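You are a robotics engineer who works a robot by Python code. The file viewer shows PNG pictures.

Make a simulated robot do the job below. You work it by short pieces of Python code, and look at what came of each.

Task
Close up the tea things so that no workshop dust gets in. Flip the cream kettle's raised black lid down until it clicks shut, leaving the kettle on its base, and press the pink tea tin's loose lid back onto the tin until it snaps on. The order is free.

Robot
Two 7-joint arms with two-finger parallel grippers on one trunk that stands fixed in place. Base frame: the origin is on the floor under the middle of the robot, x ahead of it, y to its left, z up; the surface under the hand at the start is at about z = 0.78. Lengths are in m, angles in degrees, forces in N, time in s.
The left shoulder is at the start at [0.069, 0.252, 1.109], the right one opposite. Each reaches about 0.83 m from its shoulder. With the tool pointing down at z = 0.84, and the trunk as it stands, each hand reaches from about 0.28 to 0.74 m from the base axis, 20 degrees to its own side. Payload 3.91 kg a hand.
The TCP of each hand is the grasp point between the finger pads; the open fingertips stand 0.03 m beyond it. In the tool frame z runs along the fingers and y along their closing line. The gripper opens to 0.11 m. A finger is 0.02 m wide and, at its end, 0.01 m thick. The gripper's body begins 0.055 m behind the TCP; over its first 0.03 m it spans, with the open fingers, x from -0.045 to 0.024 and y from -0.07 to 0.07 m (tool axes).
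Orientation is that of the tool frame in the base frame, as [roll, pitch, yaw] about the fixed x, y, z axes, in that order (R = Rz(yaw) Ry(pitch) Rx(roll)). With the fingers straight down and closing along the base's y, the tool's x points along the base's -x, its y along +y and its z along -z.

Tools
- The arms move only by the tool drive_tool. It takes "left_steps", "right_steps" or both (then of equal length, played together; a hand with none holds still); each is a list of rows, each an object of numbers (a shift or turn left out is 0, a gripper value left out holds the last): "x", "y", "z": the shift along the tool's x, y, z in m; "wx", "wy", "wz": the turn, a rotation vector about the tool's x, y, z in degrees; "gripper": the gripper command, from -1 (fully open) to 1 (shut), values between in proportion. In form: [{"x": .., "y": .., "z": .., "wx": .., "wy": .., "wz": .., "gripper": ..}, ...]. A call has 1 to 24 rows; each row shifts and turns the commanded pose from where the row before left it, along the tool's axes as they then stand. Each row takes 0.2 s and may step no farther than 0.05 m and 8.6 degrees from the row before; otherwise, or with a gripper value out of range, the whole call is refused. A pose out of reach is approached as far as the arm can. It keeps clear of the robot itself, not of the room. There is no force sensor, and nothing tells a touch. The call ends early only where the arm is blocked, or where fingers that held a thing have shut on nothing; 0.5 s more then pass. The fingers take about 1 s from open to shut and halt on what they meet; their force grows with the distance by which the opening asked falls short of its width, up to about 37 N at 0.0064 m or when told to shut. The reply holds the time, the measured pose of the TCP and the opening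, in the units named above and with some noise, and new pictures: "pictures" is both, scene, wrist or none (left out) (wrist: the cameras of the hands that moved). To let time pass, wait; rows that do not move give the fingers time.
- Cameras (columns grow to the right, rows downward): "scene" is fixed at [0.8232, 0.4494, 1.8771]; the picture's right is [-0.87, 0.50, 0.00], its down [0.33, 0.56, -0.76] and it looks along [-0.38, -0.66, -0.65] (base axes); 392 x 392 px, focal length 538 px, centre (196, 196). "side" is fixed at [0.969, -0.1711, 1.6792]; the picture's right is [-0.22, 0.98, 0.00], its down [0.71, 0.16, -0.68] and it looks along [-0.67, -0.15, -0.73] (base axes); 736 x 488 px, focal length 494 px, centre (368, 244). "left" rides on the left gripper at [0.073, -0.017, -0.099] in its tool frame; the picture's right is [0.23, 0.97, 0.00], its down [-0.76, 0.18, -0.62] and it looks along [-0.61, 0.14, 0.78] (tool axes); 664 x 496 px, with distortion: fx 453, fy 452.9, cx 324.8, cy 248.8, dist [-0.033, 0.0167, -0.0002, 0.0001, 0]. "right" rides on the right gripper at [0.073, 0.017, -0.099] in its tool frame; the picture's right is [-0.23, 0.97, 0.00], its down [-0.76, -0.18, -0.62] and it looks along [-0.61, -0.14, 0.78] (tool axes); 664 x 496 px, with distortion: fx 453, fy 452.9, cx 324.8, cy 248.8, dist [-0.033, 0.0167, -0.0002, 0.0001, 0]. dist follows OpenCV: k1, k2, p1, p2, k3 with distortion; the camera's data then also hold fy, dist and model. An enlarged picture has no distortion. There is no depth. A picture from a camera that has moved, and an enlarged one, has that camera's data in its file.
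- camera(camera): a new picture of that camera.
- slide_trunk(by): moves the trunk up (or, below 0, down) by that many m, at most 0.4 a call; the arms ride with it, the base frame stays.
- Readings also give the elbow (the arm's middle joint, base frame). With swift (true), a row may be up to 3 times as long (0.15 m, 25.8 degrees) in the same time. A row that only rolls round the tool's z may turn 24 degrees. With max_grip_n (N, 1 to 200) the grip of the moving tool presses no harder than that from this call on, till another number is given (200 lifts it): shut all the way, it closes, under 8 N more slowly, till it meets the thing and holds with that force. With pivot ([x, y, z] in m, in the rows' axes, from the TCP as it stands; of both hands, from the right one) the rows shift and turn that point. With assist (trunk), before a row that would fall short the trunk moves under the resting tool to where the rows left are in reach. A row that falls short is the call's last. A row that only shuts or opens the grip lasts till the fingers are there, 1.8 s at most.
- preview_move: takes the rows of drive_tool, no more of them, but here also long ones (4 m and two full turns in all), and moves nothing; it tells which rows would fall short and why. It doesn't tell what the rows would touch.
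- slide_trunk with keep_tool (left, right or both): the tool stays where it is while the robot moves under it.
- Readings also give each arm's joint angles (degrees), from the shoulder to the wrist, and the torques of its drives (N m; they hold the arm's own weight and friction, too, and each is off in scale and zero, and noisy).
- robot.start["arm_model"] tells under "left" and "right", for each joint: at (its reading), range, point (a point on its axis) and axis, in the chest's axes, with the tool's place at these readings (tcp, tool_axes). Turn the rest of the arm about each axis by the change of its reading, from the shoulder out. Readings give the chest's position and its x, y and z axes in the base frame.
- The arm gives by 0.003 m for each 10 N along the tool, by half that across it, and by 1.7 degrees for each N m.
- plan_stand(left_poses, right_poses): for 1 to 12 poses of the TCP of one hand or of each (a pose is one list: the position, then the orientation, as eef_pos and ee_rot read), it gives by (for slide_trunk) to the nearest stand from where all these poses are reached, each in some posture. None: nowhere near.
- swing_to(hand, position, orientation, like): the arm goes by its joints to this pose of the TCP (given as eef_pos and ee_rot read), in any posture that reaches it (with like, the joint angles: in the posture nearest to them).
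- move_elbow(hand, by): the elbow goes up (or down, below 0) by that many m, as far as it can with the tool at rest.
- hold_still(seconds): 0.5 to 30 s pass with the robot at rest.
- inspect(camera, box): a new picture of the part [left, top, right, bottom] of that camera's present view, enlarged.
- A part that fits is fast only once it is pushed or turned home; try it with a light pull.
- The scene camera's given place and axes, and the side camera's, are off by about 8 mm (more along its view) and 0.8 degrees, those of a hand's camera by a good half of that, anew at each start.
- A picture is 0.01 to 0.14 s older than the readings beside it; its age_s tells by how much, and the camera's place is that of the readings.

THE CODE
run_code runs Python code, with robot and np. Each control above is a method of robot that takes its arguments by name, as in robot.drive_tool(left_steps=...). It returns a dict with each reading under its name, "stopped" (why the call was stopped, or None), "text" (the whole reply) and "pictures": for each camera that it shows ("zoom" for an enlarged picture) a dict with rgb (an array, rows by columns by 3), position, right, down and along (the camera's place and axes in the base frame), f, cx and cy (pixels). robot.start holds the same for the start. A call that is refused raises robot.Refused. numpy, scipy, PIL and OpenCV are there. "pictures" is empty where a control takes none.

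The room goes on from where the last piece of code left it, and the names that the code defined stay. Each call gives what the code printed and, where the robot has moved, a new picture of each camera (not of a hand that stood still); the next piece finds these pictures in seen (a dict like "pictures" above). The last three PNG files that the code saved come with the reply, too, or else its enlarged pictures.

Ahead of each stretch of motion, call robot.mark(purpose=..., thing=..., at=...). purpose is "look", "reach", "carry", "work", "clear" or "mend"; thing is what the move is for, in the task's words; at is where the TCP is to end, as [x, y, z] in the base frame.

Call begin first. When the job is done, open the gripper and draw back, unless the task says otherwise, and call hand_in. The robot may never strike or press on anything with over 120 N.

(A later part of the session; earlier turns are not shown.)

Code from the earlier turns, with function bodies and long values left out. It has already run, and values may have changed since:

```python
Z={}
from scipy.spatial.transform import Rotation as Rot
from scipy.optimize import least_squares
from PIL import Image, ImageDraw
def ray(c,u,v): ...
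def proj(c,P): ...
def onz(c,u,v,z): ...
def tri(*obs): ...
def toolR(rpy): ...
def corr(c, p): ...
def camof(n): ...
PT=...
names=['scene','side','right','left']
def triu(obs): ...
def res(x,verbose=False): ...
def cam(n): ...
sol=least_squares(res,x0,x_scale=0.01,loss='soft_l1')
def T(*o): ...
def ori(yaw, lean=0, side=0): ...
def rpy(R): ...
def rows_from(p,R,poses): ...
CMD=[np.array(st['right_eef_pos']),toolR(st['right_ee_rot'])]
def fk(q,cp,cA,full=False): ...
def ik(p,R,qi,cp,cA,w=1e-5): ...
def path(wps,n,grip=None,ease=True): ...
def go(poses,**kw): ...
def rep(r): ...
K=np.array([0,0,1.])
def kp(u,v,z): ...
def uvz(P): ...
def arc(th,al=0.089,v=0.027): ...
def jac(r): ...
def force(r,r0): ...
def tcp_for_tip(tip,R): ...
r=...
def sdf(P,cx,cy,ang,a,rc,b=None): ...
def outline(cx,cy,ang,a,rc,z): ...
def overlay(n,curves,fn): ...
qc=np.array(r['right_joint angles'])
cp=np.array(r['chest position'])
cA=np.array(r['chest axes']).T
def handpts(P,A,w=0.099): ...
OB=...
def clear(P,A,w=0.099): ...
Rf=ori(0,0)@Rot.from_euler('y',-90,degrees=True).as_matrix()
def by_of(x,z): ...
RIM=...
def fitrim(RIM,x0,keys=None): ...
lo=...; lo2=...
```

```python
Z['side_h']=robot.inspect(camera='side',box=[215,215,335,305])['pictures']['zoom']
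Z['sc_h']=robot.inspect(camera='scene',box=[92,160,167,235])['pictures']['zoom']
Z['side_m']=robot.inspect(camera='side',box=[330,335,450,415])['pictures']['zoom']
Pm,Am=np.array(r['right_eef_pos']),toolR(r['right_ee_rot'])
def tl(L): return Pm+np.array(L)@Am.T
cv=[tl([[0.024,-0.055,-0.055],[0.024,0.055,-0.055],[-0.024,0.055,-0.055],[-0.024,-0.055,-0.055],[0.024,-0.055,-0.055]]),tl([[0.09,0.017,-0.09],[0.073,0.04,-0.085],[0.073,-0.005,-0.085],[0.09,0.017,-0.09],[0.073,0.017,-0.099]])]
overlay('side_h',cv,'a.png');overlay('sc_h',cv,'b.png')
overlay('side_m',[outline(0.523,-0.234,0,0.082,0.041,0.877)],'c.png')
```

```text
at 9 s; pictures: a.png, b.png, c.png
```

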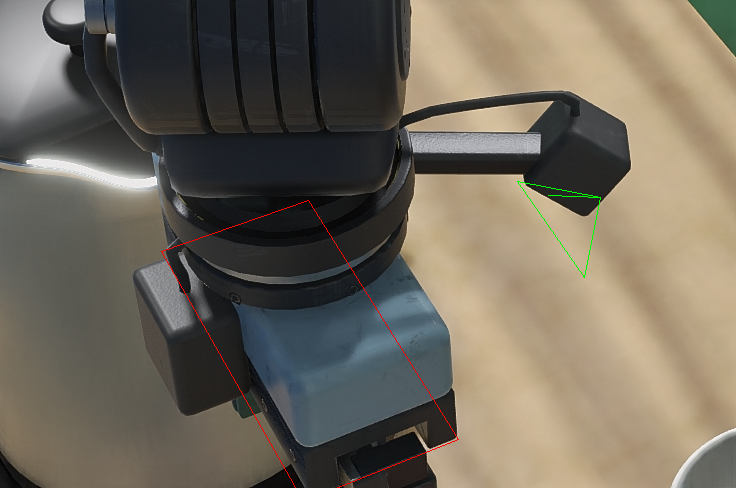

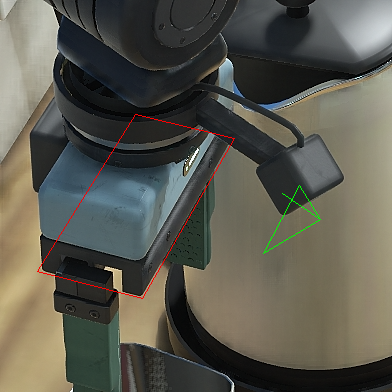

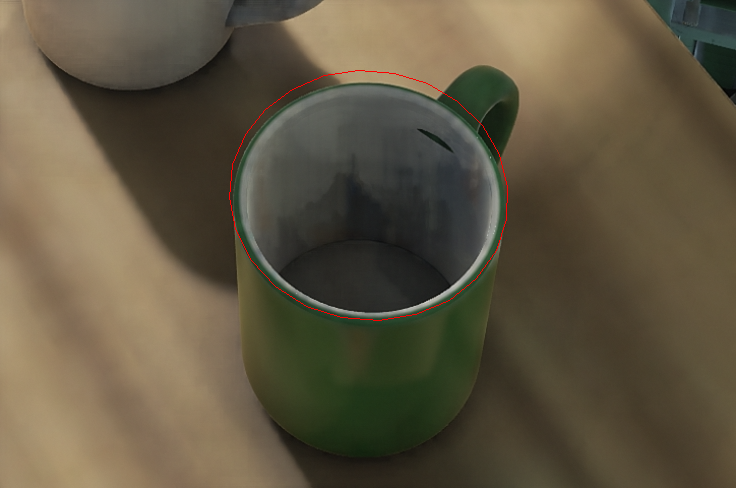

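```python
def handpts(P,A,w=0.099):
    L=[[sx*0.01,sy*(w/2+0.013),z] for sx in(-1,1) for sy in(-1,1) for z in(0.03,0,-0.05)]
    L+=[[x,y,z] for x in(-0.024,0.024) for y in(-0.055,0,0.055) for z in (-0.055,-0.11)]+[[-0.047,0,-0.06],[-0.047,0,-0.12],[0.09,0.017,-0.1],[0.08,0.032,-0.09],[0.08,0.003,-0.09]]
    return P+np.array(L)@A.T
OB['gm']=(0.526,-0.234,0.041,0.878);OB['handle']=(0.725,-0.212,0.016,0.94)
LEAN=11
Rl=ori(45,LEAN);pg=tcp_for_tip([0.6495,-0.2255,0.788],Rl);pre=pg-0.085*Rl[:,2]
ps2=path([([0.575,-0.36,0.98],ori(-3,8)),([0.622,-0.265,0.94],ori(38,10.5)),(pre,Rl)],15)
cl=[clear(p[0],p[1]) for p in ps2];print({k:round(float(min(c[k] for c in cl)),3) for k in cl[0]})
t=robot.preview_move(right_steps=rows_from(*CMD,ps2+[(pg,Rl)]))['text'];print(t)
if 'every row' in t:
    robot.mark(purpose='reach',thing="the pink tea tin's loose lid",at=pg.tolist())
    r=go(ps2)
    Z['r6_l']=robot.inspect(camera='right',box=[180,10,480,235])['pictures']['zoom']
    Image.fromarray(Z['r6_l']['rgb']).save('a.png')
    overlay('r6_l',[outline(0.6495,-0.2255,45,0.075,0.014,0.799),outline(0.6495,-0.2255,45,0.075,0.014,0.783)],'b.png')
```

```text
{'kettle': 0.081, 'tin': 0.057, 'wm': 0.133, 'gm': 0.025, 'cook': 0.075, 'handle': 0.056, 'wall': 0.176}
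every row is in reach
t 12.5 stopped None pos [0.6335, -0.2409, 0.9005] err [-0.0005  0.0001 -0.0004] roterr [-0.26  0.1   0.2 ] w 0.0989
  q [-45.2, 145.9, 59.2, 76.3, 110.7, -61.8, -9.8] tq [23.88, 0.66, 10.98, -2.98, -0.07, 0.11, 0.0] chest [0.0517, -0.0003, 1.1176]
at 12 s; pictures: scene, right, side, a.png, b.png
```

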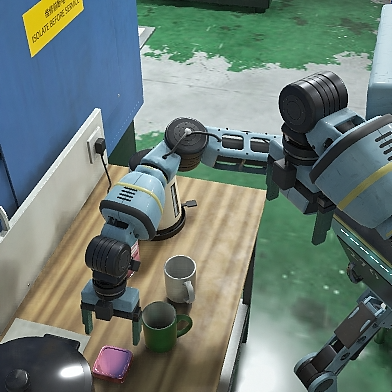

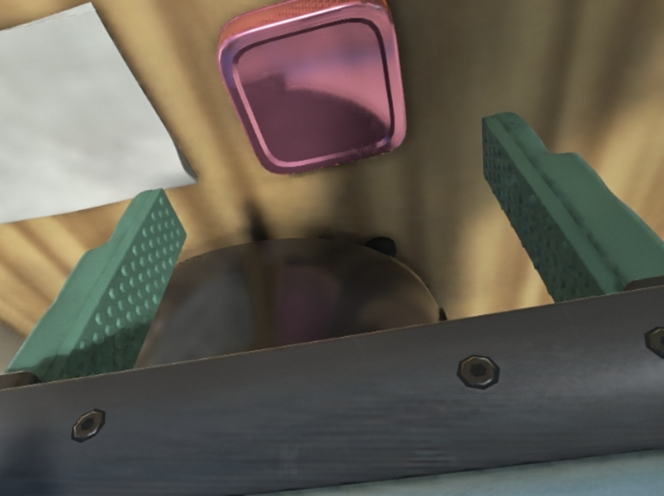

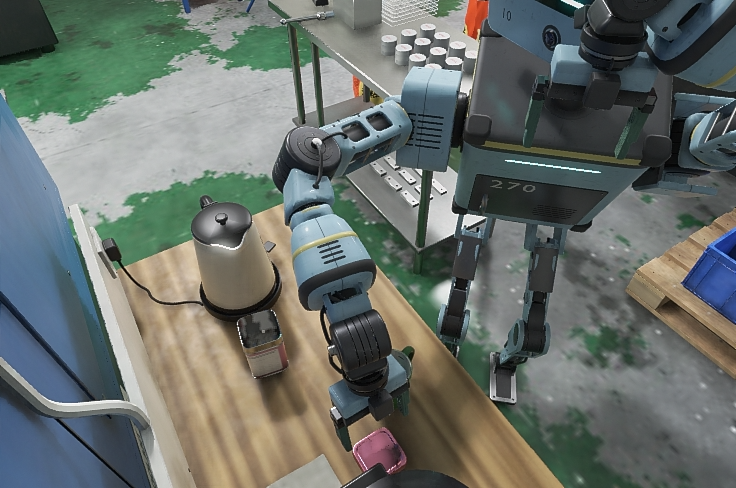

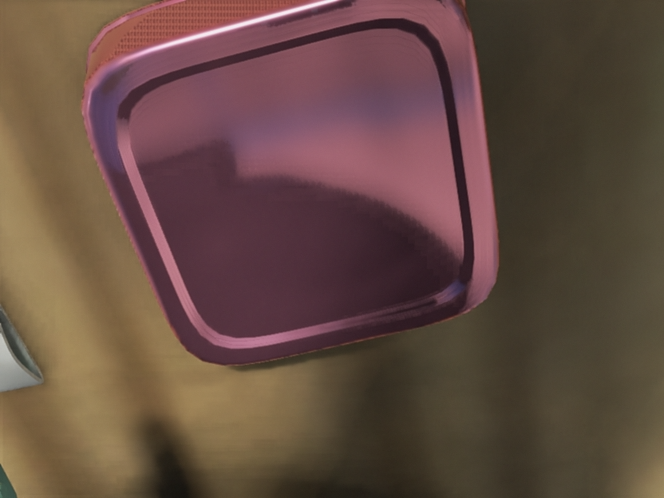

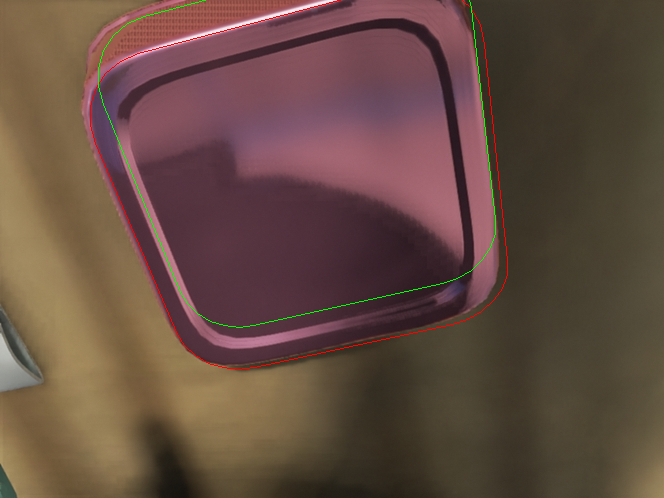

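```python
Z['r6']=seen['right']
PT['paper1'].append(('r6',93,3))
PT['lidB'].append(('r1',508,297))
FT2=[('r6',161,188,1,-1),('r6',187,234,-1,-1),('r6',483,118,1,1),('r6',484,176,-1,1)]
# inner recess of the lid (middle of the slope) and outer silhouettes
REC={'r6_l':[(200,68),(300,41),(360,25),(447,80),(458,150),(468,230),(380,310),(280,335),(172,270),(140,185),(133,95),(422,28),(459,286),(205,333)],
'side_l':[(290,205),(345,172),(425,187),(470,258),(470,357),(430,382),(275,355),(250,310),(236,258),(390,157),(497,318)],
'sc_l':[(230,134),(285,147),(316,200),(297,255),(220,295),(160,281),(130,232),(155,170),(185,131),(321,163),(274,293),(124,262)]}
def res2(x,verbose=False):
    r_=list(res(x[:27],verbose));C={n:x[6*i:6*i+6] for i,n in enumerate(names)}
    for D,p in ((RIM,x[27:33]),(REC,x[33:39])):
        for n in D:
            c=corr(Z[n],C[camof(n)]);e=sdf(np.array([onz(c,u,v,p[5]) for u,v in D[n]]),*p[:5]);r_+=list(e/0.0008)
            if verbose:print(n,e.std())
    return np.array(r_)
x0=np.r_[sol.x,0.5097,-0.486,33.7,0.0724,0.013,0.895,0.65,-0.226,45,0.061,0.008,0.798]
sol2=least_squares(res2,x0,x_scale='jac',loss='soft_l1');res2(sol2.x,True)
print(sol2.x[:24].reshape(4,6),sol2.x[24:27],'\ntin',sol2.x[27:33],'\nlid',sol2.x[33:])
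CC={n:sol2.x[6*i:6*i+6] for i,n in enumerate(names)}
print('tin bottom', T(('side_t',498,378),('sc_t',228,366),('r_t',501,160)))
L=sol2.x[33:]
for n in REC:
    P=np.array([onz(cam(n),u,v,L[5]) for u,v in REC[n]]);s=least_squares(lambda x:sdf(P,*x),list(L[:5])+[L[3]]);print(n,s.x,s.fun.std())
overlay('sc_l',[outline(*L[:3],0.075,0.014,L[5]),outline(*L[:3],0.075,0.014,L[5]-0.016)],'a.png')
overlay('r6_l',[outline(*L[:3],0.075,0.014,L[5]),outline(*L[:3],0.075,0.014,L[5]-0.016)],'b.png')
```

```text
side_rg [ 0.0001 -0.    ]
side_rg [ 0.0002 -0.0002]
side_rg [ 0.0007 -0.0002]
sc_rg [0.0007 0.    ]
sc_rg [ 0.0006 -0.    ]
sc_rg [0.0006 0.0007]
side_lg [-0.0002  0.0002]
side_lg [-0.0001  0.    ]
side_lg [-0.     -0.0009]
sc_lg [ 0.0003 -0.0005]
sc_lg [-0.0006  0.0001]
sc_lg [-0.0005  0.0002]
right [ 0.0011 -0.0007]
right [ 0.0011 -0.0002]
right [0.     0.0006]
right [0.0006 0.0007]
left [0.0001 0.0002]
left [-0.0003 -0.    ]
left [ 0.0003 -0.    ]
left [-0.0002 -0.0002]
spout [ 0.41   -0.5528  0.9939] [0.0008 0.0006 0.0006]
hinge [ 0.308  -0.6547  0.9916] [0.0005 0.0003]
switch [ 0.2489 -0.575   0.8263] [0.0005 0.0003]
lidA [ 0.292  -0.6123  1.0999] [0.0002 0.0001]
lidB [ 0.3482 -0.6693  1.1004] [0.0008 0.0002 0.0008]
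t1 [ 0.5191 -0.4424  0.8953] [0.0006 0.0008 0.0006]
t2 [ 0.5549 -0.4959  0.8946] [0.0004 0.0006 0.0008]
t3 [ 0.5002 -0.5327  0.8936] [0.0002 0.0005 0.0006]
t4 [ 0.4652 -0.479   0.8942] [0.0002 0.0007 0.0008]
paper1 [ 0.6673 -0.3253  0.7826] [0.0005 0.0005 0.0006 0.     0.0013]
paper2 [ 0.8063 -0.4663  0.7852] [0.0005 0.0006]
wm [ 0.4152 -0.3359  0.8755] [0.0007 0.0012 0.0018]
gm [ 0.5243 -0.2351  0.8752] [0.0011 0.0016 0.0006]
tc [-0.0031 -0.5468  0.7869] [0.0005 0.0004]
ch [ 0.7141 -0.2143  0.9382] [0.0005 0.0003]
r5_t 0.00034049455785820716
r_t 0.0008242109606358906
side_t 0.0003616605634235205
sc_t 0.0005387897099364319
r6_l 0.000395512132489497
side_l 0.0005710110958137275
sc_l 0.0004375134363431304
[[ 0.0049  0.0003  0.0024 -0.0089 -0.0047  0.0041]
 [-0.0006 -0.0008  0.0042 -0.0042 -0.0063  0.0002]
 [ 0.0012 -0.0003  0.0014  0.0003 -0.0016  0.0005]
 [-0.0043  0.0012 -0.0059 -0.0041 -0.0056 -0.0061]] [ 0.0095  0.001  -0.    ] 
tin [ 0.5103 -0.4876 33.6097  0.073   0.0133  0.8944] 
lid [ 0.6513 -0.2272 45.0721  0.0645  0.0122  0.7963]
tin bottom (array([ 0.5212, -0.4423,  0.7816]), [0.0006, 0.0007, 0.0003])
r6_l [ 0.6511 -0.2272 45.3996  0.0633  0.0106  0.0642] 0.00026158401280633497
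side_l [ 0.6512 -0.227  43.7949  0.0651  0.014   0.0641] 0.0002774648520840733
sc_l [ 0.6512 -0.2273 46.6145  0.0655  0.0126  0.0646] 0.0002365590104522938
at 12 s; pictures: a.png, b.png
```

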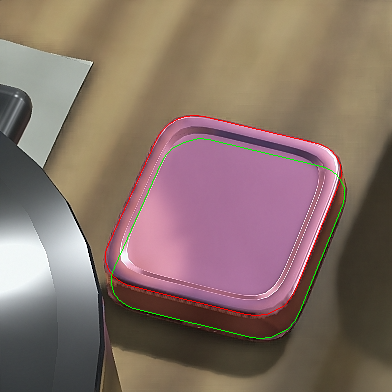

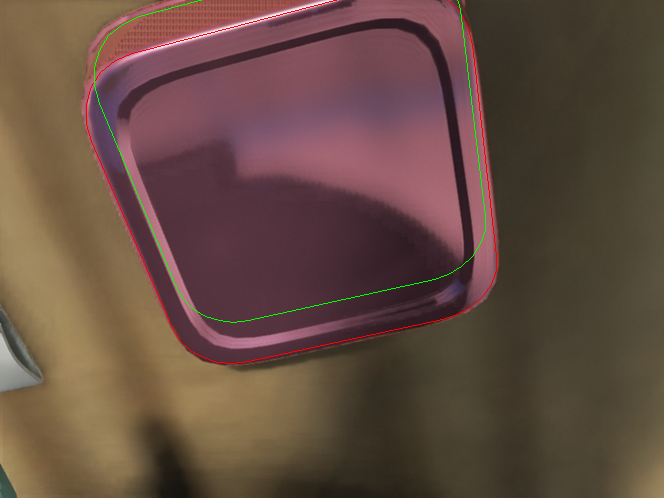

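```python
Rl=ori(45.2,LEAN);pg=tcp_for_tip([0.6517,-0.2267,0.7865],Rl)
ps=path([(pg,Rl)],6)
t=robot.preview_move(right_steps=rows_from(*CMD,ps))['text'];print(t,{k:round(float(v),3) for k,v in clear(pg,Rl).items()})
if 'every row' in t:
    robot.mark(purpose='reach',thing="the pink tea tin's loose lid",at=pg.tolist())
    r=go(ps)
    if r['stopped'] is None and np.linalg.norm(np.array(r['right_eef_pos'])-pg)<0.003:
        r=go([(pg,Rl,1)],max_grip_n=32);rg=r
    Z['r7']=robot.camera(camera='right')['pictures']['right']
    Z['sc_l7']=robot.inspect(camera='scene',box=[75,326,141,392])['pictures']['zoom']
```

```text
every row is in reach {'kettle': 0.292, 'tin': 0.151, 'wm': 0.108, 'gm': 0.016, 'cook': 0.059, 'handle': 0.037, 'wall': 0.224}
t 14.1 stopped None pos [0.6467, -0.2325, 0.817] err [-0.001  -0.0017  0.0011] roterr [-0.04 -0.1  -0.2 ] w 0.0989
  q [-66.4, 146.8, 80.0, 69.1, 92.1, -65.4, -9.7] tq [25.94, -0.86, 10.86, 0.38, 0.12, 0.08, 0.0] chest [0.0526, 0.0002, 1.1187]
t 15.0 stopped None pos [0.6465, -0.2329, 0.8171] err [-0.0012 -0.0021  0.0012] roterr [-0.04 -0.5  -0.2 ] w 0.0809
  q [-66.4, 146.4, 80.0, 69.4, 92.2, -64.9, -9.8] tq [24.67, -0.44, 11.35, 0.17, 0.04, 0.03, 0.03] chest [0.0526, 0.0002, 1.1187]
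at 15 s; pictures: scene, right, side, 133_zoom.png
```

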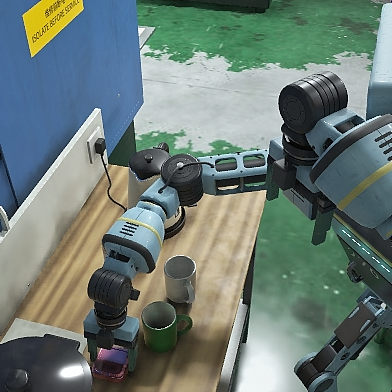

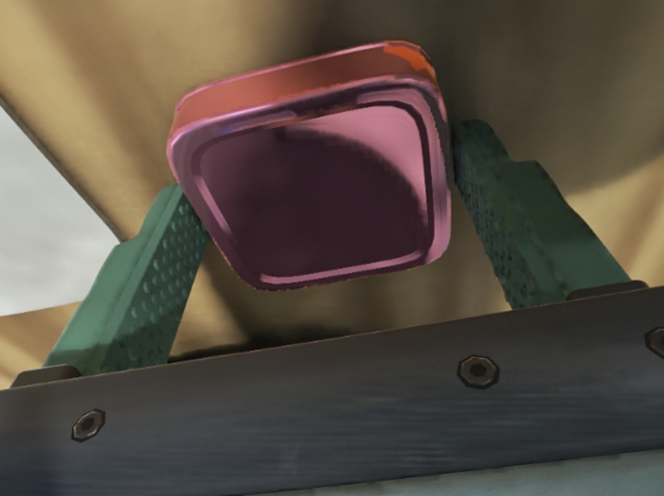

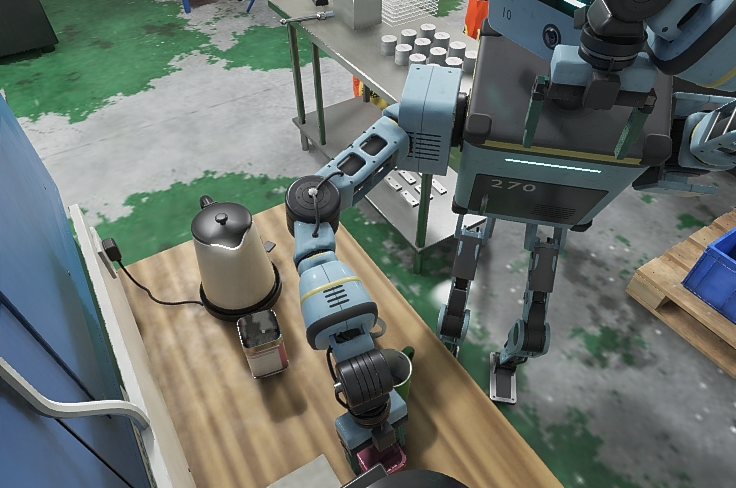

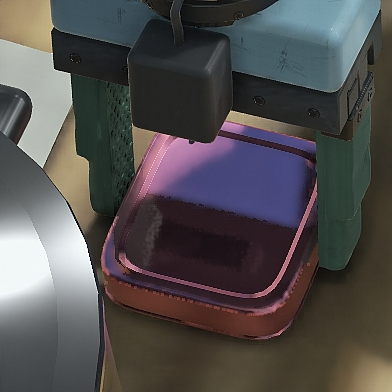

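```python
print(r['text'])
Z['r7']=robot.camera(camera='right')['pictures']['right']
Z['r7_l']=robot.inspect(camera='right',box=[130,25,510,305])['pictures']['zoom']
overlay('r7_l',[outline(*L[:3],0.076,0.014,L[5]),outline(*L[:3],0.076,0.014,L[5]-0.0155),outline(*L[:3],0.064,0.011,L[5])],'a.png')
Image.fromarray(robot.inspect(camera='right',box=[400,100,520,220])['pictures']['zoom']['rgb']).save('b.png')
Image.fromarray(robot.inspect(camera='side',box=[335,425,425,488])['pictures']['zoom']['rgb']).save('c.png')
```

```text
clock: 15.0
left_eef_pos: [0.3662, -0.0232, 1.3011]
left_ee_rot: [-180.0, 0.0, -180.0]
left_gripper_width: 0.1099
left_joint angles: [162.0, 3.2, -75.5, 71.3, -50.7, 115.2, -97.0]
left_joint torques: [11.95, 2.98, 5.37, -3.63, -0.09, 0.14, 0.02]
left_elbow: [0.3098, 0.2419, 1.342]
right_eef_pos: [0.6465, -0.2329, 0.8171]
right_ee_rot: [180.0, 11.5, -134.6]
right_gripper_width: 0.0809
right_joint angles: [-66.4, 146.4, 80.0, 69.4, 92.2, -64.9, -9.8]
right_joint torques: [24.67, -0.44, 11.35, 0.17, 0.04, 0.03, 0.03]
right_elbow: [0.3602, -0.4077, 1.0709]
right joints allow a turn about the tool's z of: [0.0, 0.0]
trunk travel left (down, up): [-0.374, 0.141]
chest position: [0.0526, 0.0002, 1.1187]
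chest axes: [[0.8737, 0.0, -0.4864], [0.0, 1.0, 0.0], [0.4864, 0.0, 0.8737]]
at 15 s; pictures: a.png, b.png, c.png
```

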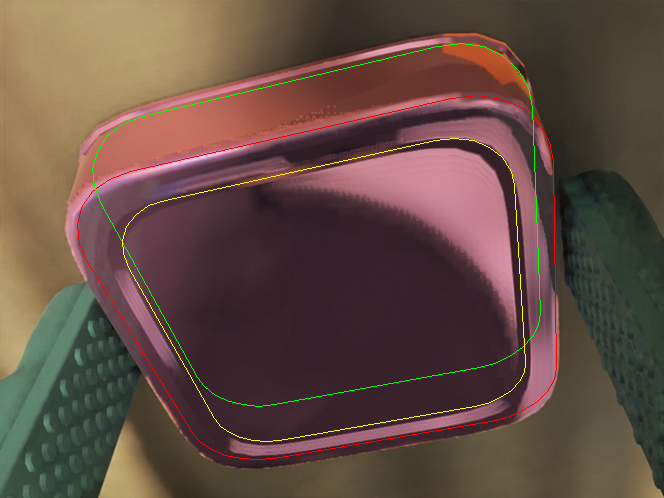

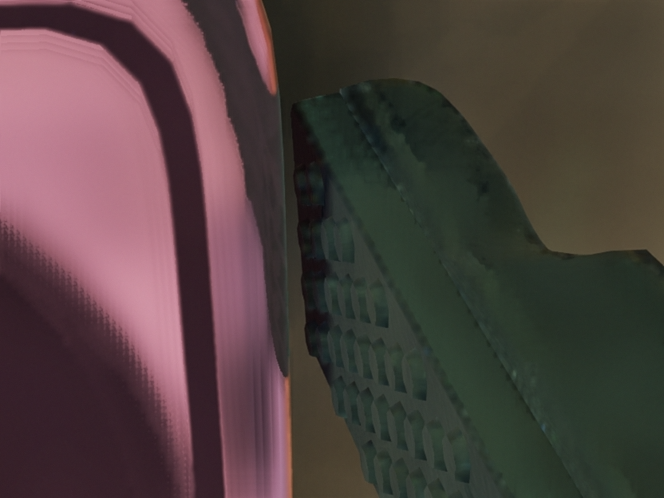

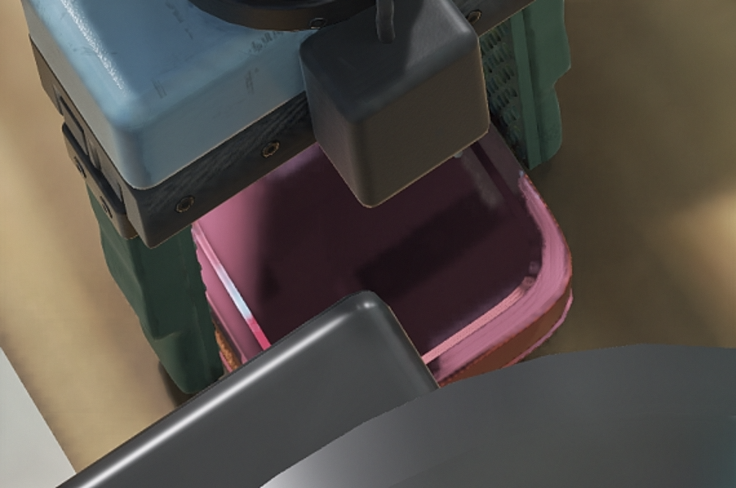

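```python
Pm,Am=np.array(rg['right_eef_pos']),toolR(rg['right_ee_rot'])
lid_t=Am.T@(np.array([0.6520,-0.2279,0.781])-Pm)   # centre of the lid's lower edge, tool frame
lidR_t=Am.T@Rot.from_euler('z',45.4,degrees=True).as_matrix()
print(lid_t)
TIN=sol2.x[27:33].copy()
Rt=Rot.from_euler('z',TIN[2]-90,degrees=True).as_matrix()@lidR_t.T
ph=np.array([TIN[0],TIN[1],TIN[5]+0.012])-Rt@lid_t
print(ph,rpy(Rt))
ps=path([(pg+[-0.005,-0.007,0.05],Rl),([0.622,-0.275,0.935],ori(30,11.2)),([0.565,-0.385,0.972],ori(-22,11.5)),(ph+[0.008,0.016,0.02],ori(-54,11.5)),(ph,Rt)],22)
cl=[clear(p[0],p[1],0.081) for p in ps];print({k:round(float(min(c[k] for c in cl)),3) for k in cl[0]})
for p in ps:print(p[0]+p[1]@lid_t,end=' ')
print(max(np.linalg.norm([w['wx'],w['wy'],w['wz']]) for w in rows_from(*CMD,ps)))
t=robot.preview_move(right_steps=rows_from(*CMD,ps+[(ph-0.04*K,Rt)]))['text'];print(t)
if 'every row' in t:
    robot.mark(purpose='carry',thing="the pink tea tin's loose lid",at=ph.tolist())
    r=go(ps)
    Z['r8_l']=robot.inspect(camera='right',box=[130,25,510,305])['pictures']['zoom']
    Z['side_t8']=robot.inspect(camera='side',box=[215,295,310,390])['pictures']['zoom']
    Z['sc_t8']=robot.inspect(camera='scene',box=[86,208,152,274])['pictures']['zoom']
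```

```text
[-0.0001 -0.0004  0.0369]
[ 0.5065 -0.4812  0.9425] [180.      11.5    123.6097]
{'kettle': 0.061, 'tin': 0.016, 'wm': 0.109, 'gm': 0.019, 'cook': 0.06, 'handle': 0.038, 'wall': 0.167}
[ 0.6522 -0.227   0.7889] [ 0.6502 -0.2296  0.8107] [ 0.647  -0.2348  0.8367] [ 0.6428 -0.2428  0.8587] [ 0.6376 -0.2529  0.8771] [ 0.6318 -0.2647  0.8919] [ 0.6259 -0.2775  0.9035] [ 0.6199 -0.2911  0.9123] [ 0.6137 -0.3053  0.9187] [ 0.6071 -0.32    0.9234] [ 0.6001 -0.335   0.9267] [ 0.5926 -0.3503  0.9294] [ 0.5845 -0.3659  0.9318] [ 0.5757 -0.3815  0.9345] [ 0.5661 -0.3972  0.938 ] [ 0.5559 -0.4129  0.9416] [ 0.5456 -0.4284  0.9437] [ 0.5354 -0.4439  0.9424] [ 0.5258 -0.4592  0.9363] [ 0.5171 -0.4742  0.9235] [ 0.5123 -0.4837  0.9117] [ 0.5103 -0.4876  0.9064] 6.618407330170386
every row is in reach
t 19.8 stopped None pos [0.5084, -0.4815, 0.9405] err [ 0.0019 -0.0003 -0.002 ] roterr [-0.2   0.2   0.01] w 0.0807
  q [-36.2, 109.4, 62.2, 98.7, 86.0, -83.0, 83.3] tq [15.93, 5.38, 12.52, -0.8, -0.24, -0.04, 0.02] chest [0.0526, 0.0001, 1.1188]
at 20 s; pictures: scene, right, side, 141_zoom.png, 142_zoom.png, 143_zoom.png
```

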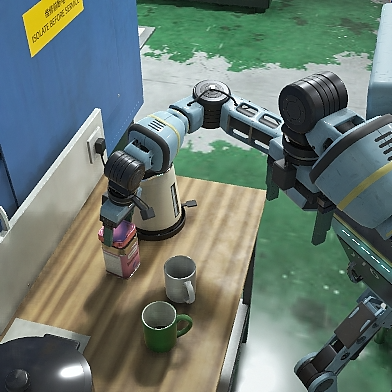

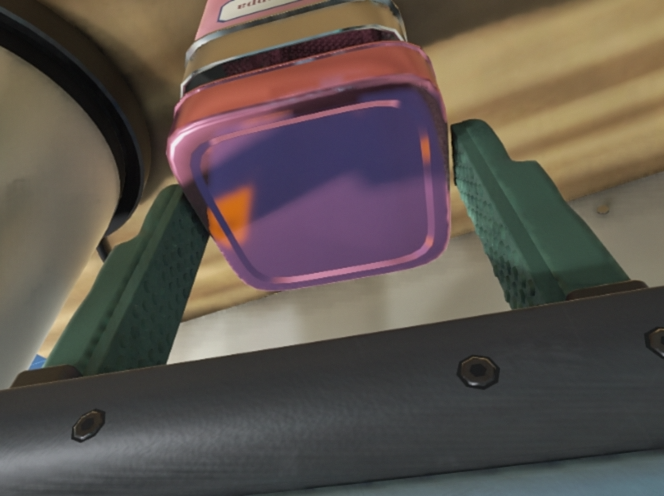

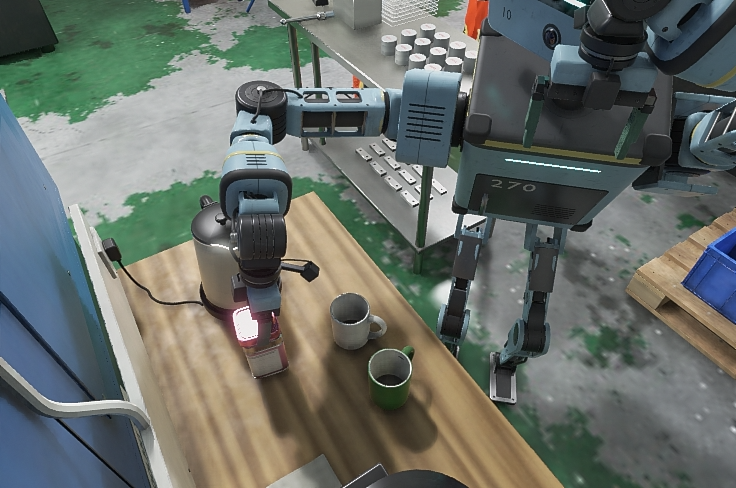

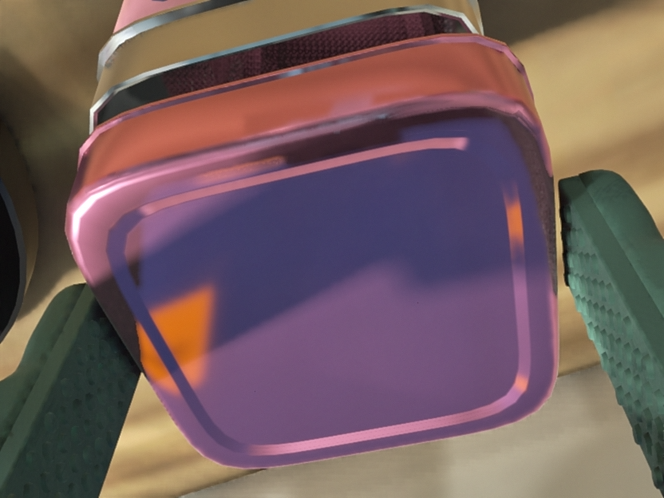

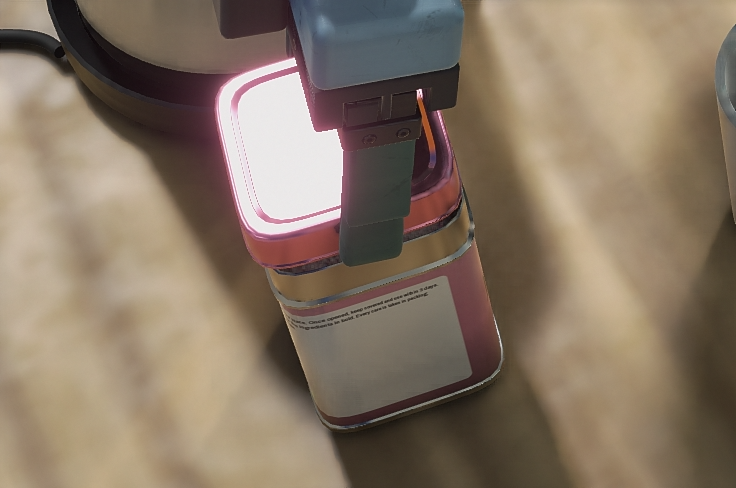

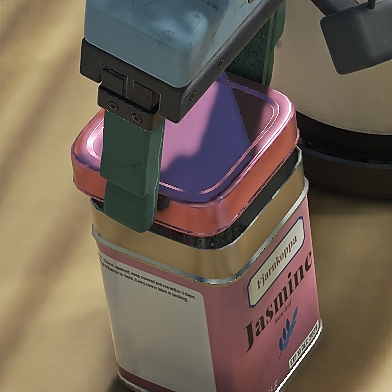

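```python
LE={'r8_l':[(80,147),(95,129),(122,112),(200,91),(300,67),(400,43),(440,34),(470,33),(503,42),(523,65)],
'sc_t8':[(76,186),(90,197),(175,231),(195,236),(213,234),(228,225),(260,190),(290,156),(299,138)],
'side_t8':[(250,255),(270,267),(300,264),(335,254),(420,229),(450,214),(463,195)]}
RIM8={'r8_l':[(90,108),(108,91),(135,76),(200,58),(300,31),(390,8),(420,5),(455,11),(478,28)],'side_t':RIM['side_t'],'sc_t':RIM['sc_t']}
le,e=fitrim(LE,[0.511,-0.488,33.6,0.079,0.015,0.904]);print('lid',le,e)
ti,e=fitrim(RIM8,TIN);print('tin',ti,e)
def per(D,g):
    for n in D:
        P=np.array([onz(cam(n),u,v,g[5]) for u,v in D[n]]);s=least_squares(lambda x:sdf(P,*x,g[3],g[4]),g[:3]);print(' ',n,s.x,s.fun.std())
per(LE,le);per(RIM8,ti)
Pm,Am=np.array(r['right_eef_pos']),toolR(r['right_ee_rot']);print('by kinematics',Pm+Am@lid_t, Z['r8_l']['position'],seen['right']['position'])
def overlay2(n,curves,fn,box,s=3):
    im=Image.fromarray(Z[n]['rgb']).crop(box);im=im.resize((im.width*s,im.height*s),Image.BICUBIC);d=ImageDraw.Draw(im)
    for cv,col in zip(curves,['cyan','lime','yellow','red']):
        d.line([tuple((p-box[:2])*s) for p in proj(cam(n),cv)],fill=col,width=1)
    im.save(fn)
cv=[outline(*le),outline(*ti)]
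overlay2('r8_l',cv,'a.png',(50,0,570,200),2);overlay2('sc_t8',cv,'b.png',(60,100,320,290),4);overlay2('side_t8',cv,'c.png',(210,140,490,320),4)
```

```text
lid [ 0.5128 -0.4875 32.6541  0.0785  0.016   0.9081] 0.00033519500878376006
tin [ 0.5097 -0.488  33.9105  0.0734  0.0135  0.8937] 0.00033398066015417194
  r8_l [ 0.5125 -0.4875 33.5931] 0.00019135634427575488
  sc_t8 [ 0.5133 -0.4876 31.8867] 0.00021307696540504774
  side_t8 [ 0.5126 -0.4874 32.2024] 0.00010821565095812895
  r8_l [ 0.5098 -0.488  34.2042] 0.00023410008711068292
  side_t [ 0.5096 -0.4881 33.7802] 0.0002553932789771396
  sc_t [ 0.5099 -0.4878 33.7536] 0.00039484147838806267
by kinematics [ 0.5122 -0.4877  0.9044] [ 0.4726 -0.3977  1.0247] [ 0.4726 -0.3977  1.0247]
at 20 s; pictures: a.png, b.png, c.png
```

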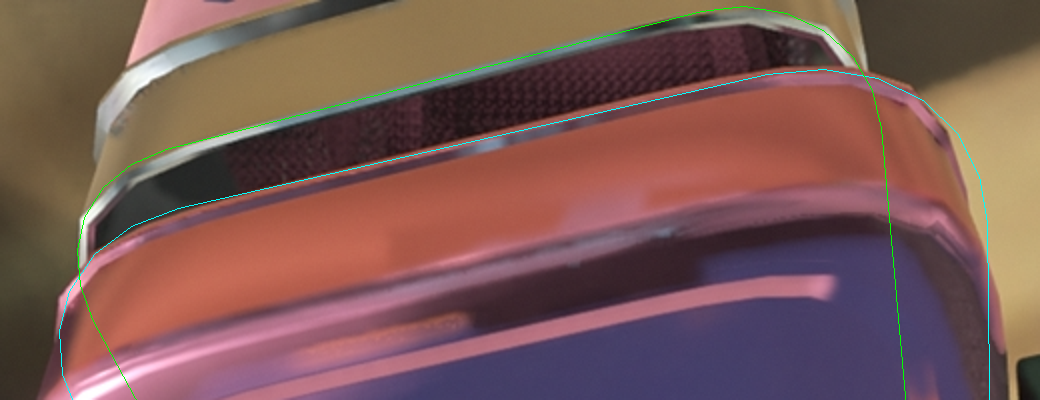

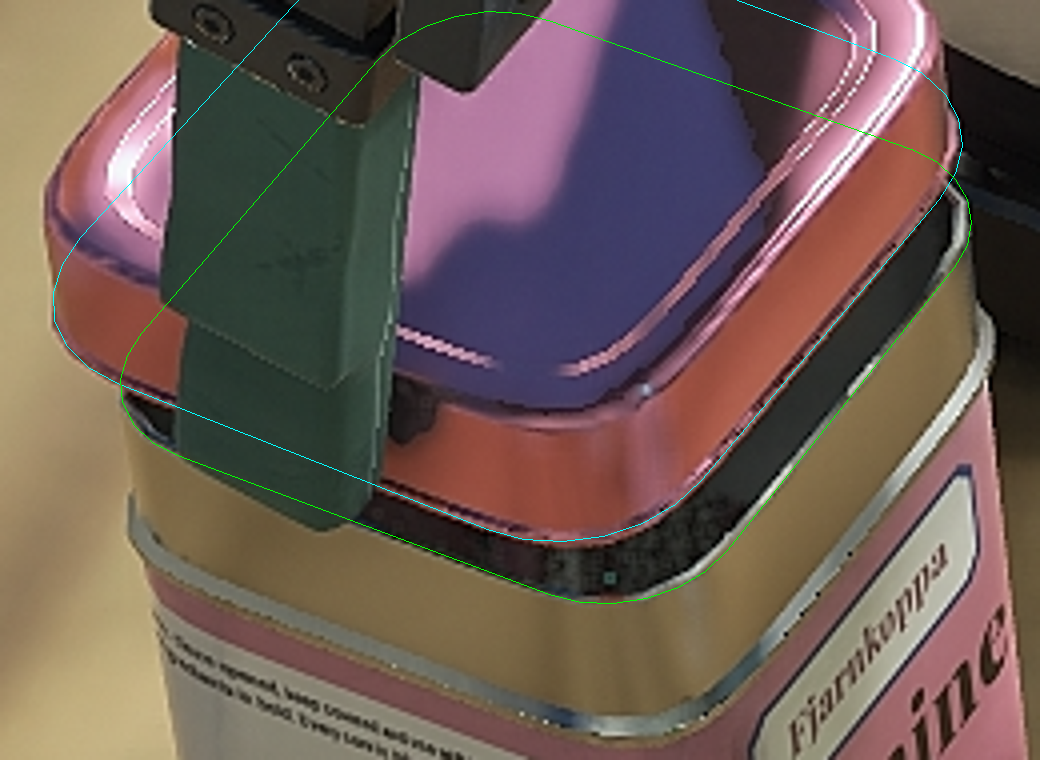

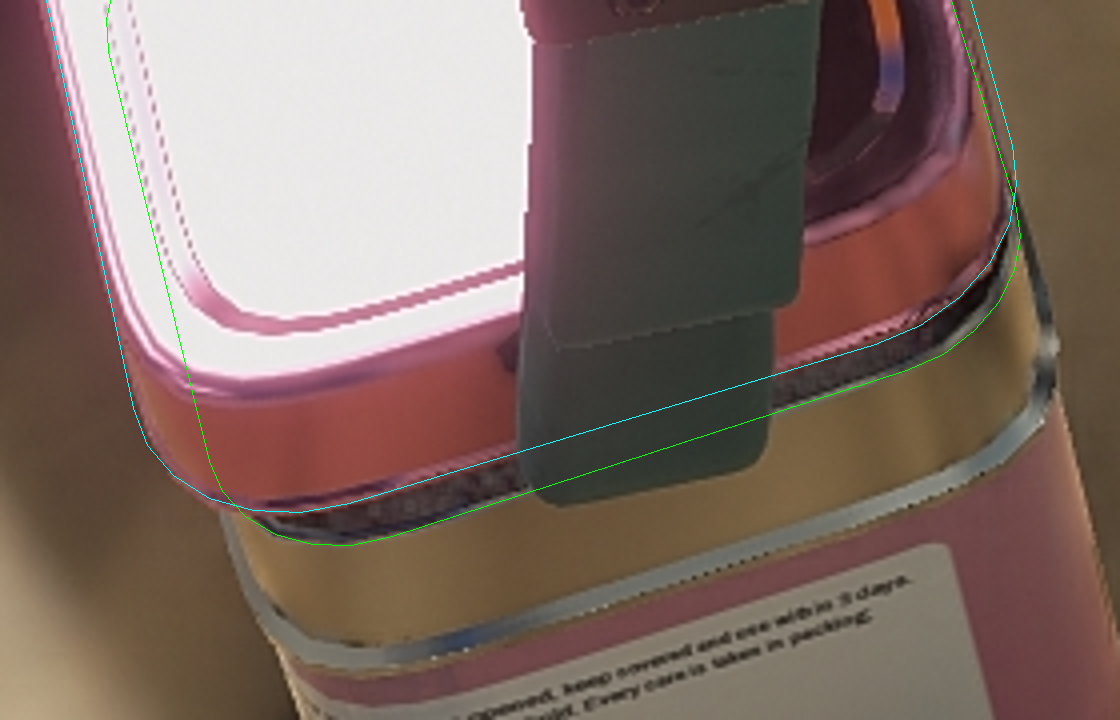

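```python
goal=Pm+np.array([-0.0026,-0.0003,0])   # wanted measured TCP in x,y
Rt2=Rot.from_euler('z',0.5,degrees=True).as_matrix()@Rt
p=CMD[0]+[-0.0026,-0.0003,-0.008]
robot.mark(purpose='carry',thing="the pink tea tin's loose lid",at=p.tolist())
r=go(path([(p,Rt2)],2,ease=False));rb=r
Pm,Am=np.array(r['right_eef_pos']),toolR(r['right_ee_rot']);print('lid edge',Pm+Am@lid_t,Pm-goal,r['right_ee_rot'])
Z['r9_l']=robot.inspect(camera='right',box=[140,10,480,200])['pictures']['zoom']
Z['side_t9']=robot.inspect(camera='side',box=[225,305,305,365])['pictures']['zoom']
Z['sc_t9']=robot.inspect(camera='scene',box=[94,215,144,265])['pictures']['zoom']
```

```text
t 20.7 stopped None pos [0.5054, -0.4817, 0.9321] err [ 0.0015 -0.0002 -0.0024] roterr [-0.12  0.2  -0.09] w 0.0807
  q [-36.6, 108.8, 61.6, 99.5, 85.4, -82.1, 83.3] tq [16.25, 4.25, 12.1, -1.54, -0.29, -0.02, -0.04] chest [0.0526, 0.0002, 1.1188]
lid edge [ 0.5092 -0.4879  0.896 ] [-0.0004  0.0001 -0.0084] [179.9, 11.3, 124.2]
at 21 s; pictures: scene, right, side, 146_zoom.png, 147_zoom.png, 148_zoom.png
```

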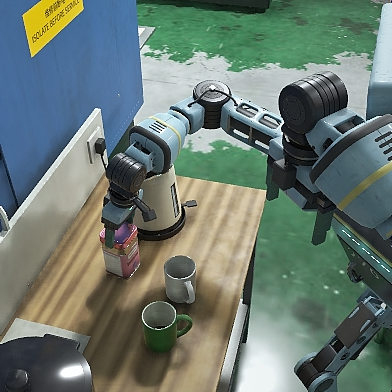

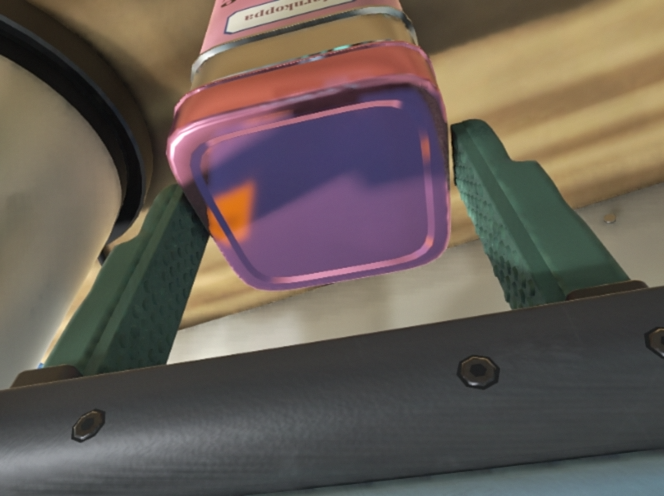

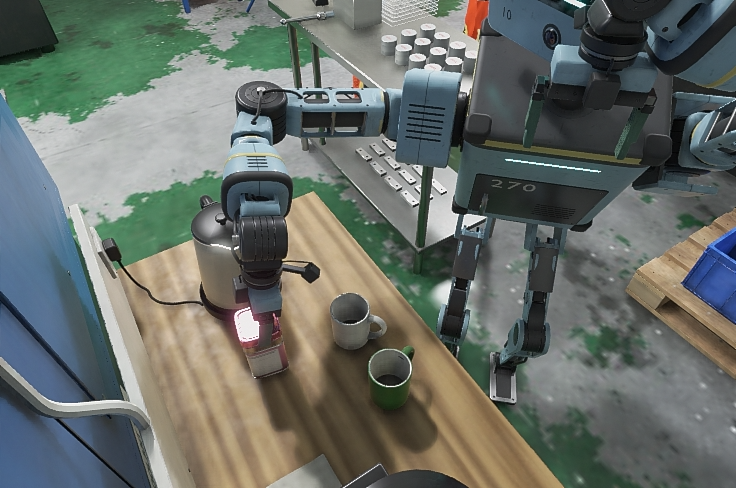

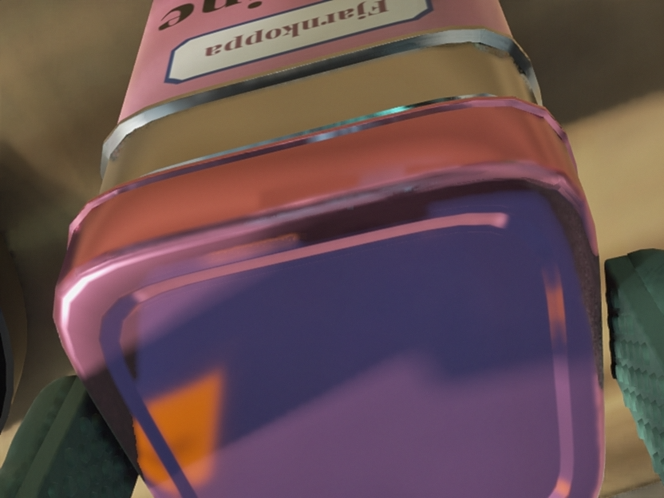

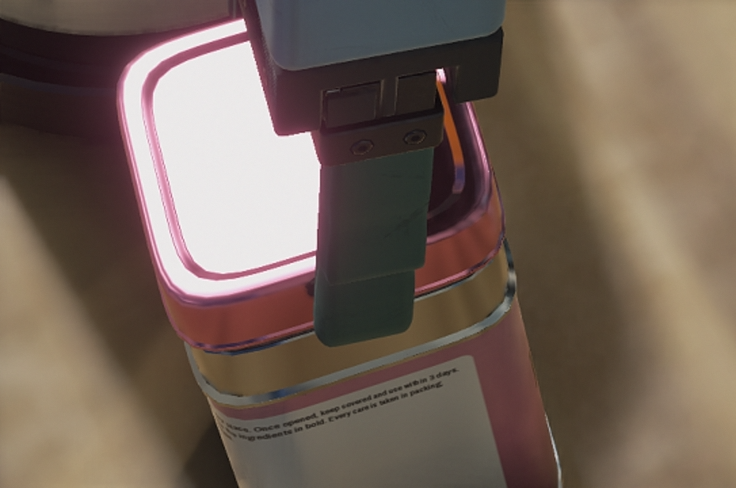

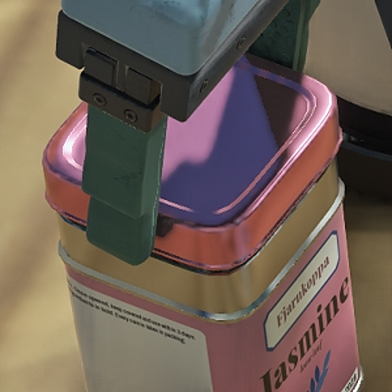

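```python
p=CMD[0]+[0.0002,0,-0.018]
robot.mark(purpose='work',thing="the pink tea tin's lid",at=p.tolist())
r=go(path([(p,Rt2)],5,ease=False));print('force',force(r,rb))
Pm,Am=np.array(r['right_eef_pos']),toolR(r['right_ee_rot']);print('lid edge',Pm+Am@lid_t,r['right_ee_rot'])
def look3():
    Z['rN']=robot.inspect(camera='right',box=[140,10,480,200])['pictures']['zoom']
    Z['sideN']=robot.inspect(camera='side',box=[225,305,305,385])['pictures']['zoom']
    Z['scN']=robot.inspect(camera='scene',box=[88,218,154,284])['pictures']['zoom']
look3()
```

```text
t 22.2 stopped None pos [0.5067, -0.4815, 0.9151] err [ 0.0026  0.     -0.0014] roterr [-0.02  0.2  -0.09] w 0.0807
  q [-38.1, 109.1, 60.4, 99.4, 84.6, -79.6, 83.8] tq [15.94, 3.67, 12.62, -0.76, -0.28, 0.09, -0.03] chest [0.0526, 0.0002, 1.1188]
force [ 2.0829 -0.8025 -0.9495]
lid edge [ 0.5105 -0.4878  0.879 ] [-180.0, 11.3, 124.2]
at 22 s; pictures: scene, right, side, 151_zoom.png, 152_zoom.png, 153_zoom.png
```

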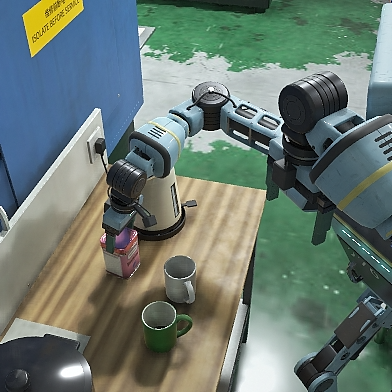

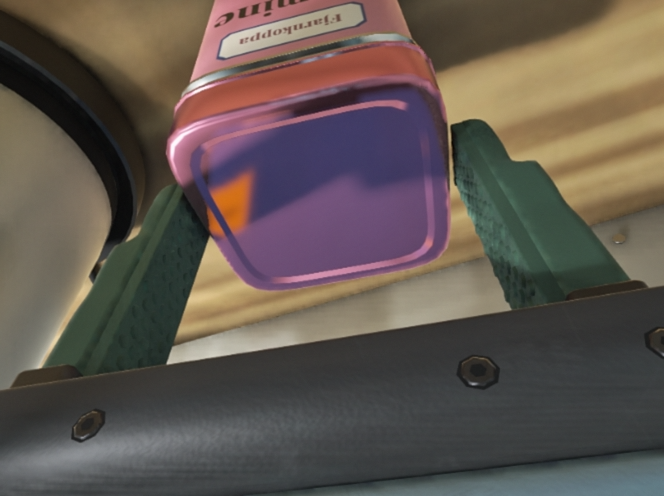

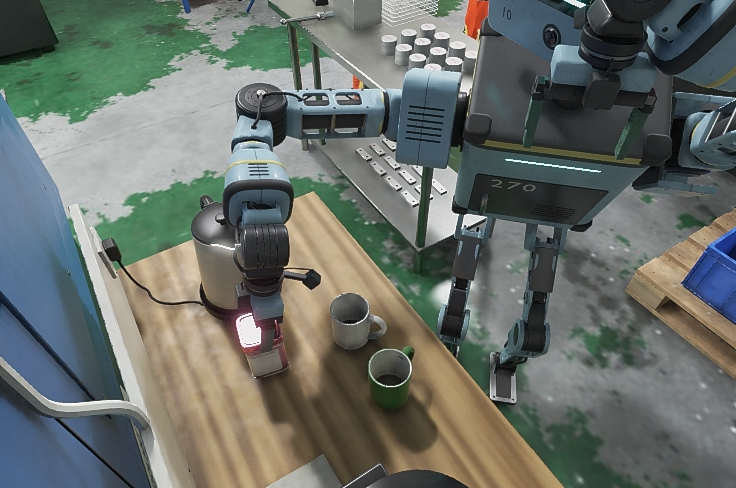

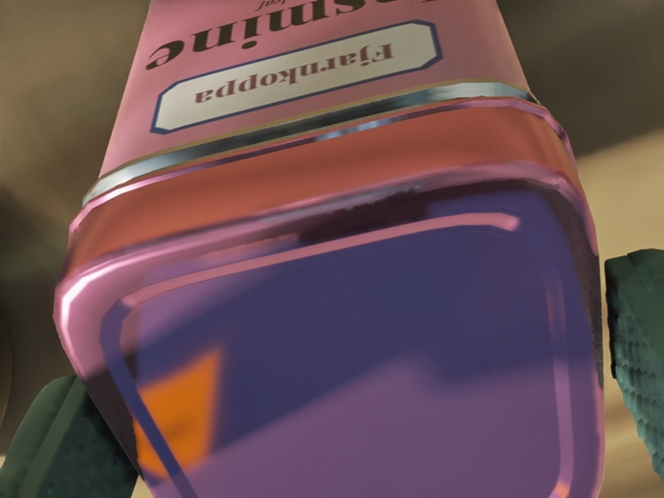

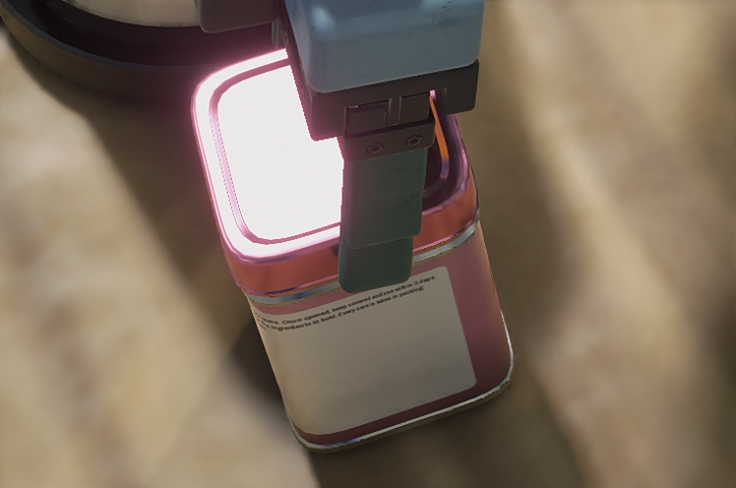

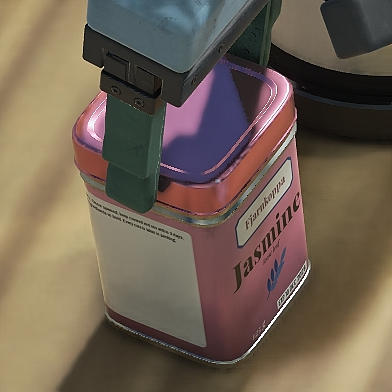

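```python
rb=r;Zb={k:Z[k] for k in('rN','sideN','scN')}
p=CMD[0]+[0,0,-0.011]
robot.mark(purpose='work',thing="the pink tea tin's lid",at=p.tolist())
r=go(path([(p,Rt2)],4,ease=False));print('force',force(r,rb))
Pm,Am=np.array(r['right_eef_pos']),toolR(r['right_ee_rot']);print('lid edge',Pm+Am@lid_t,r['right_ee_rot'])
look3()
```

```text
t 23.3 stopped None pos [0.5059, -0.4802, 0.912] err [0.0018 0.0013 0.0065] roterr [-0.02 -0.2  -0.09] w 0.0807
  q [-38.3, 109.3, 60.0, 99.3, 84.2, -79.1, 84.0] tq [6.89, 3.97, 4.77, 2.18, 1.11, 0.51, 0.13] chest [0.0485, 0.0007, 1.1193]
force [-0.3541 -5.6739 22.3552]
lid edge [ 0.5098 -0.4867  0.8759] [-180.0, 11.7, 124.2]
at 23 s; pictures: scene, side, 156_zoom.png, 157_zoom.png, 158_zoom.png
```

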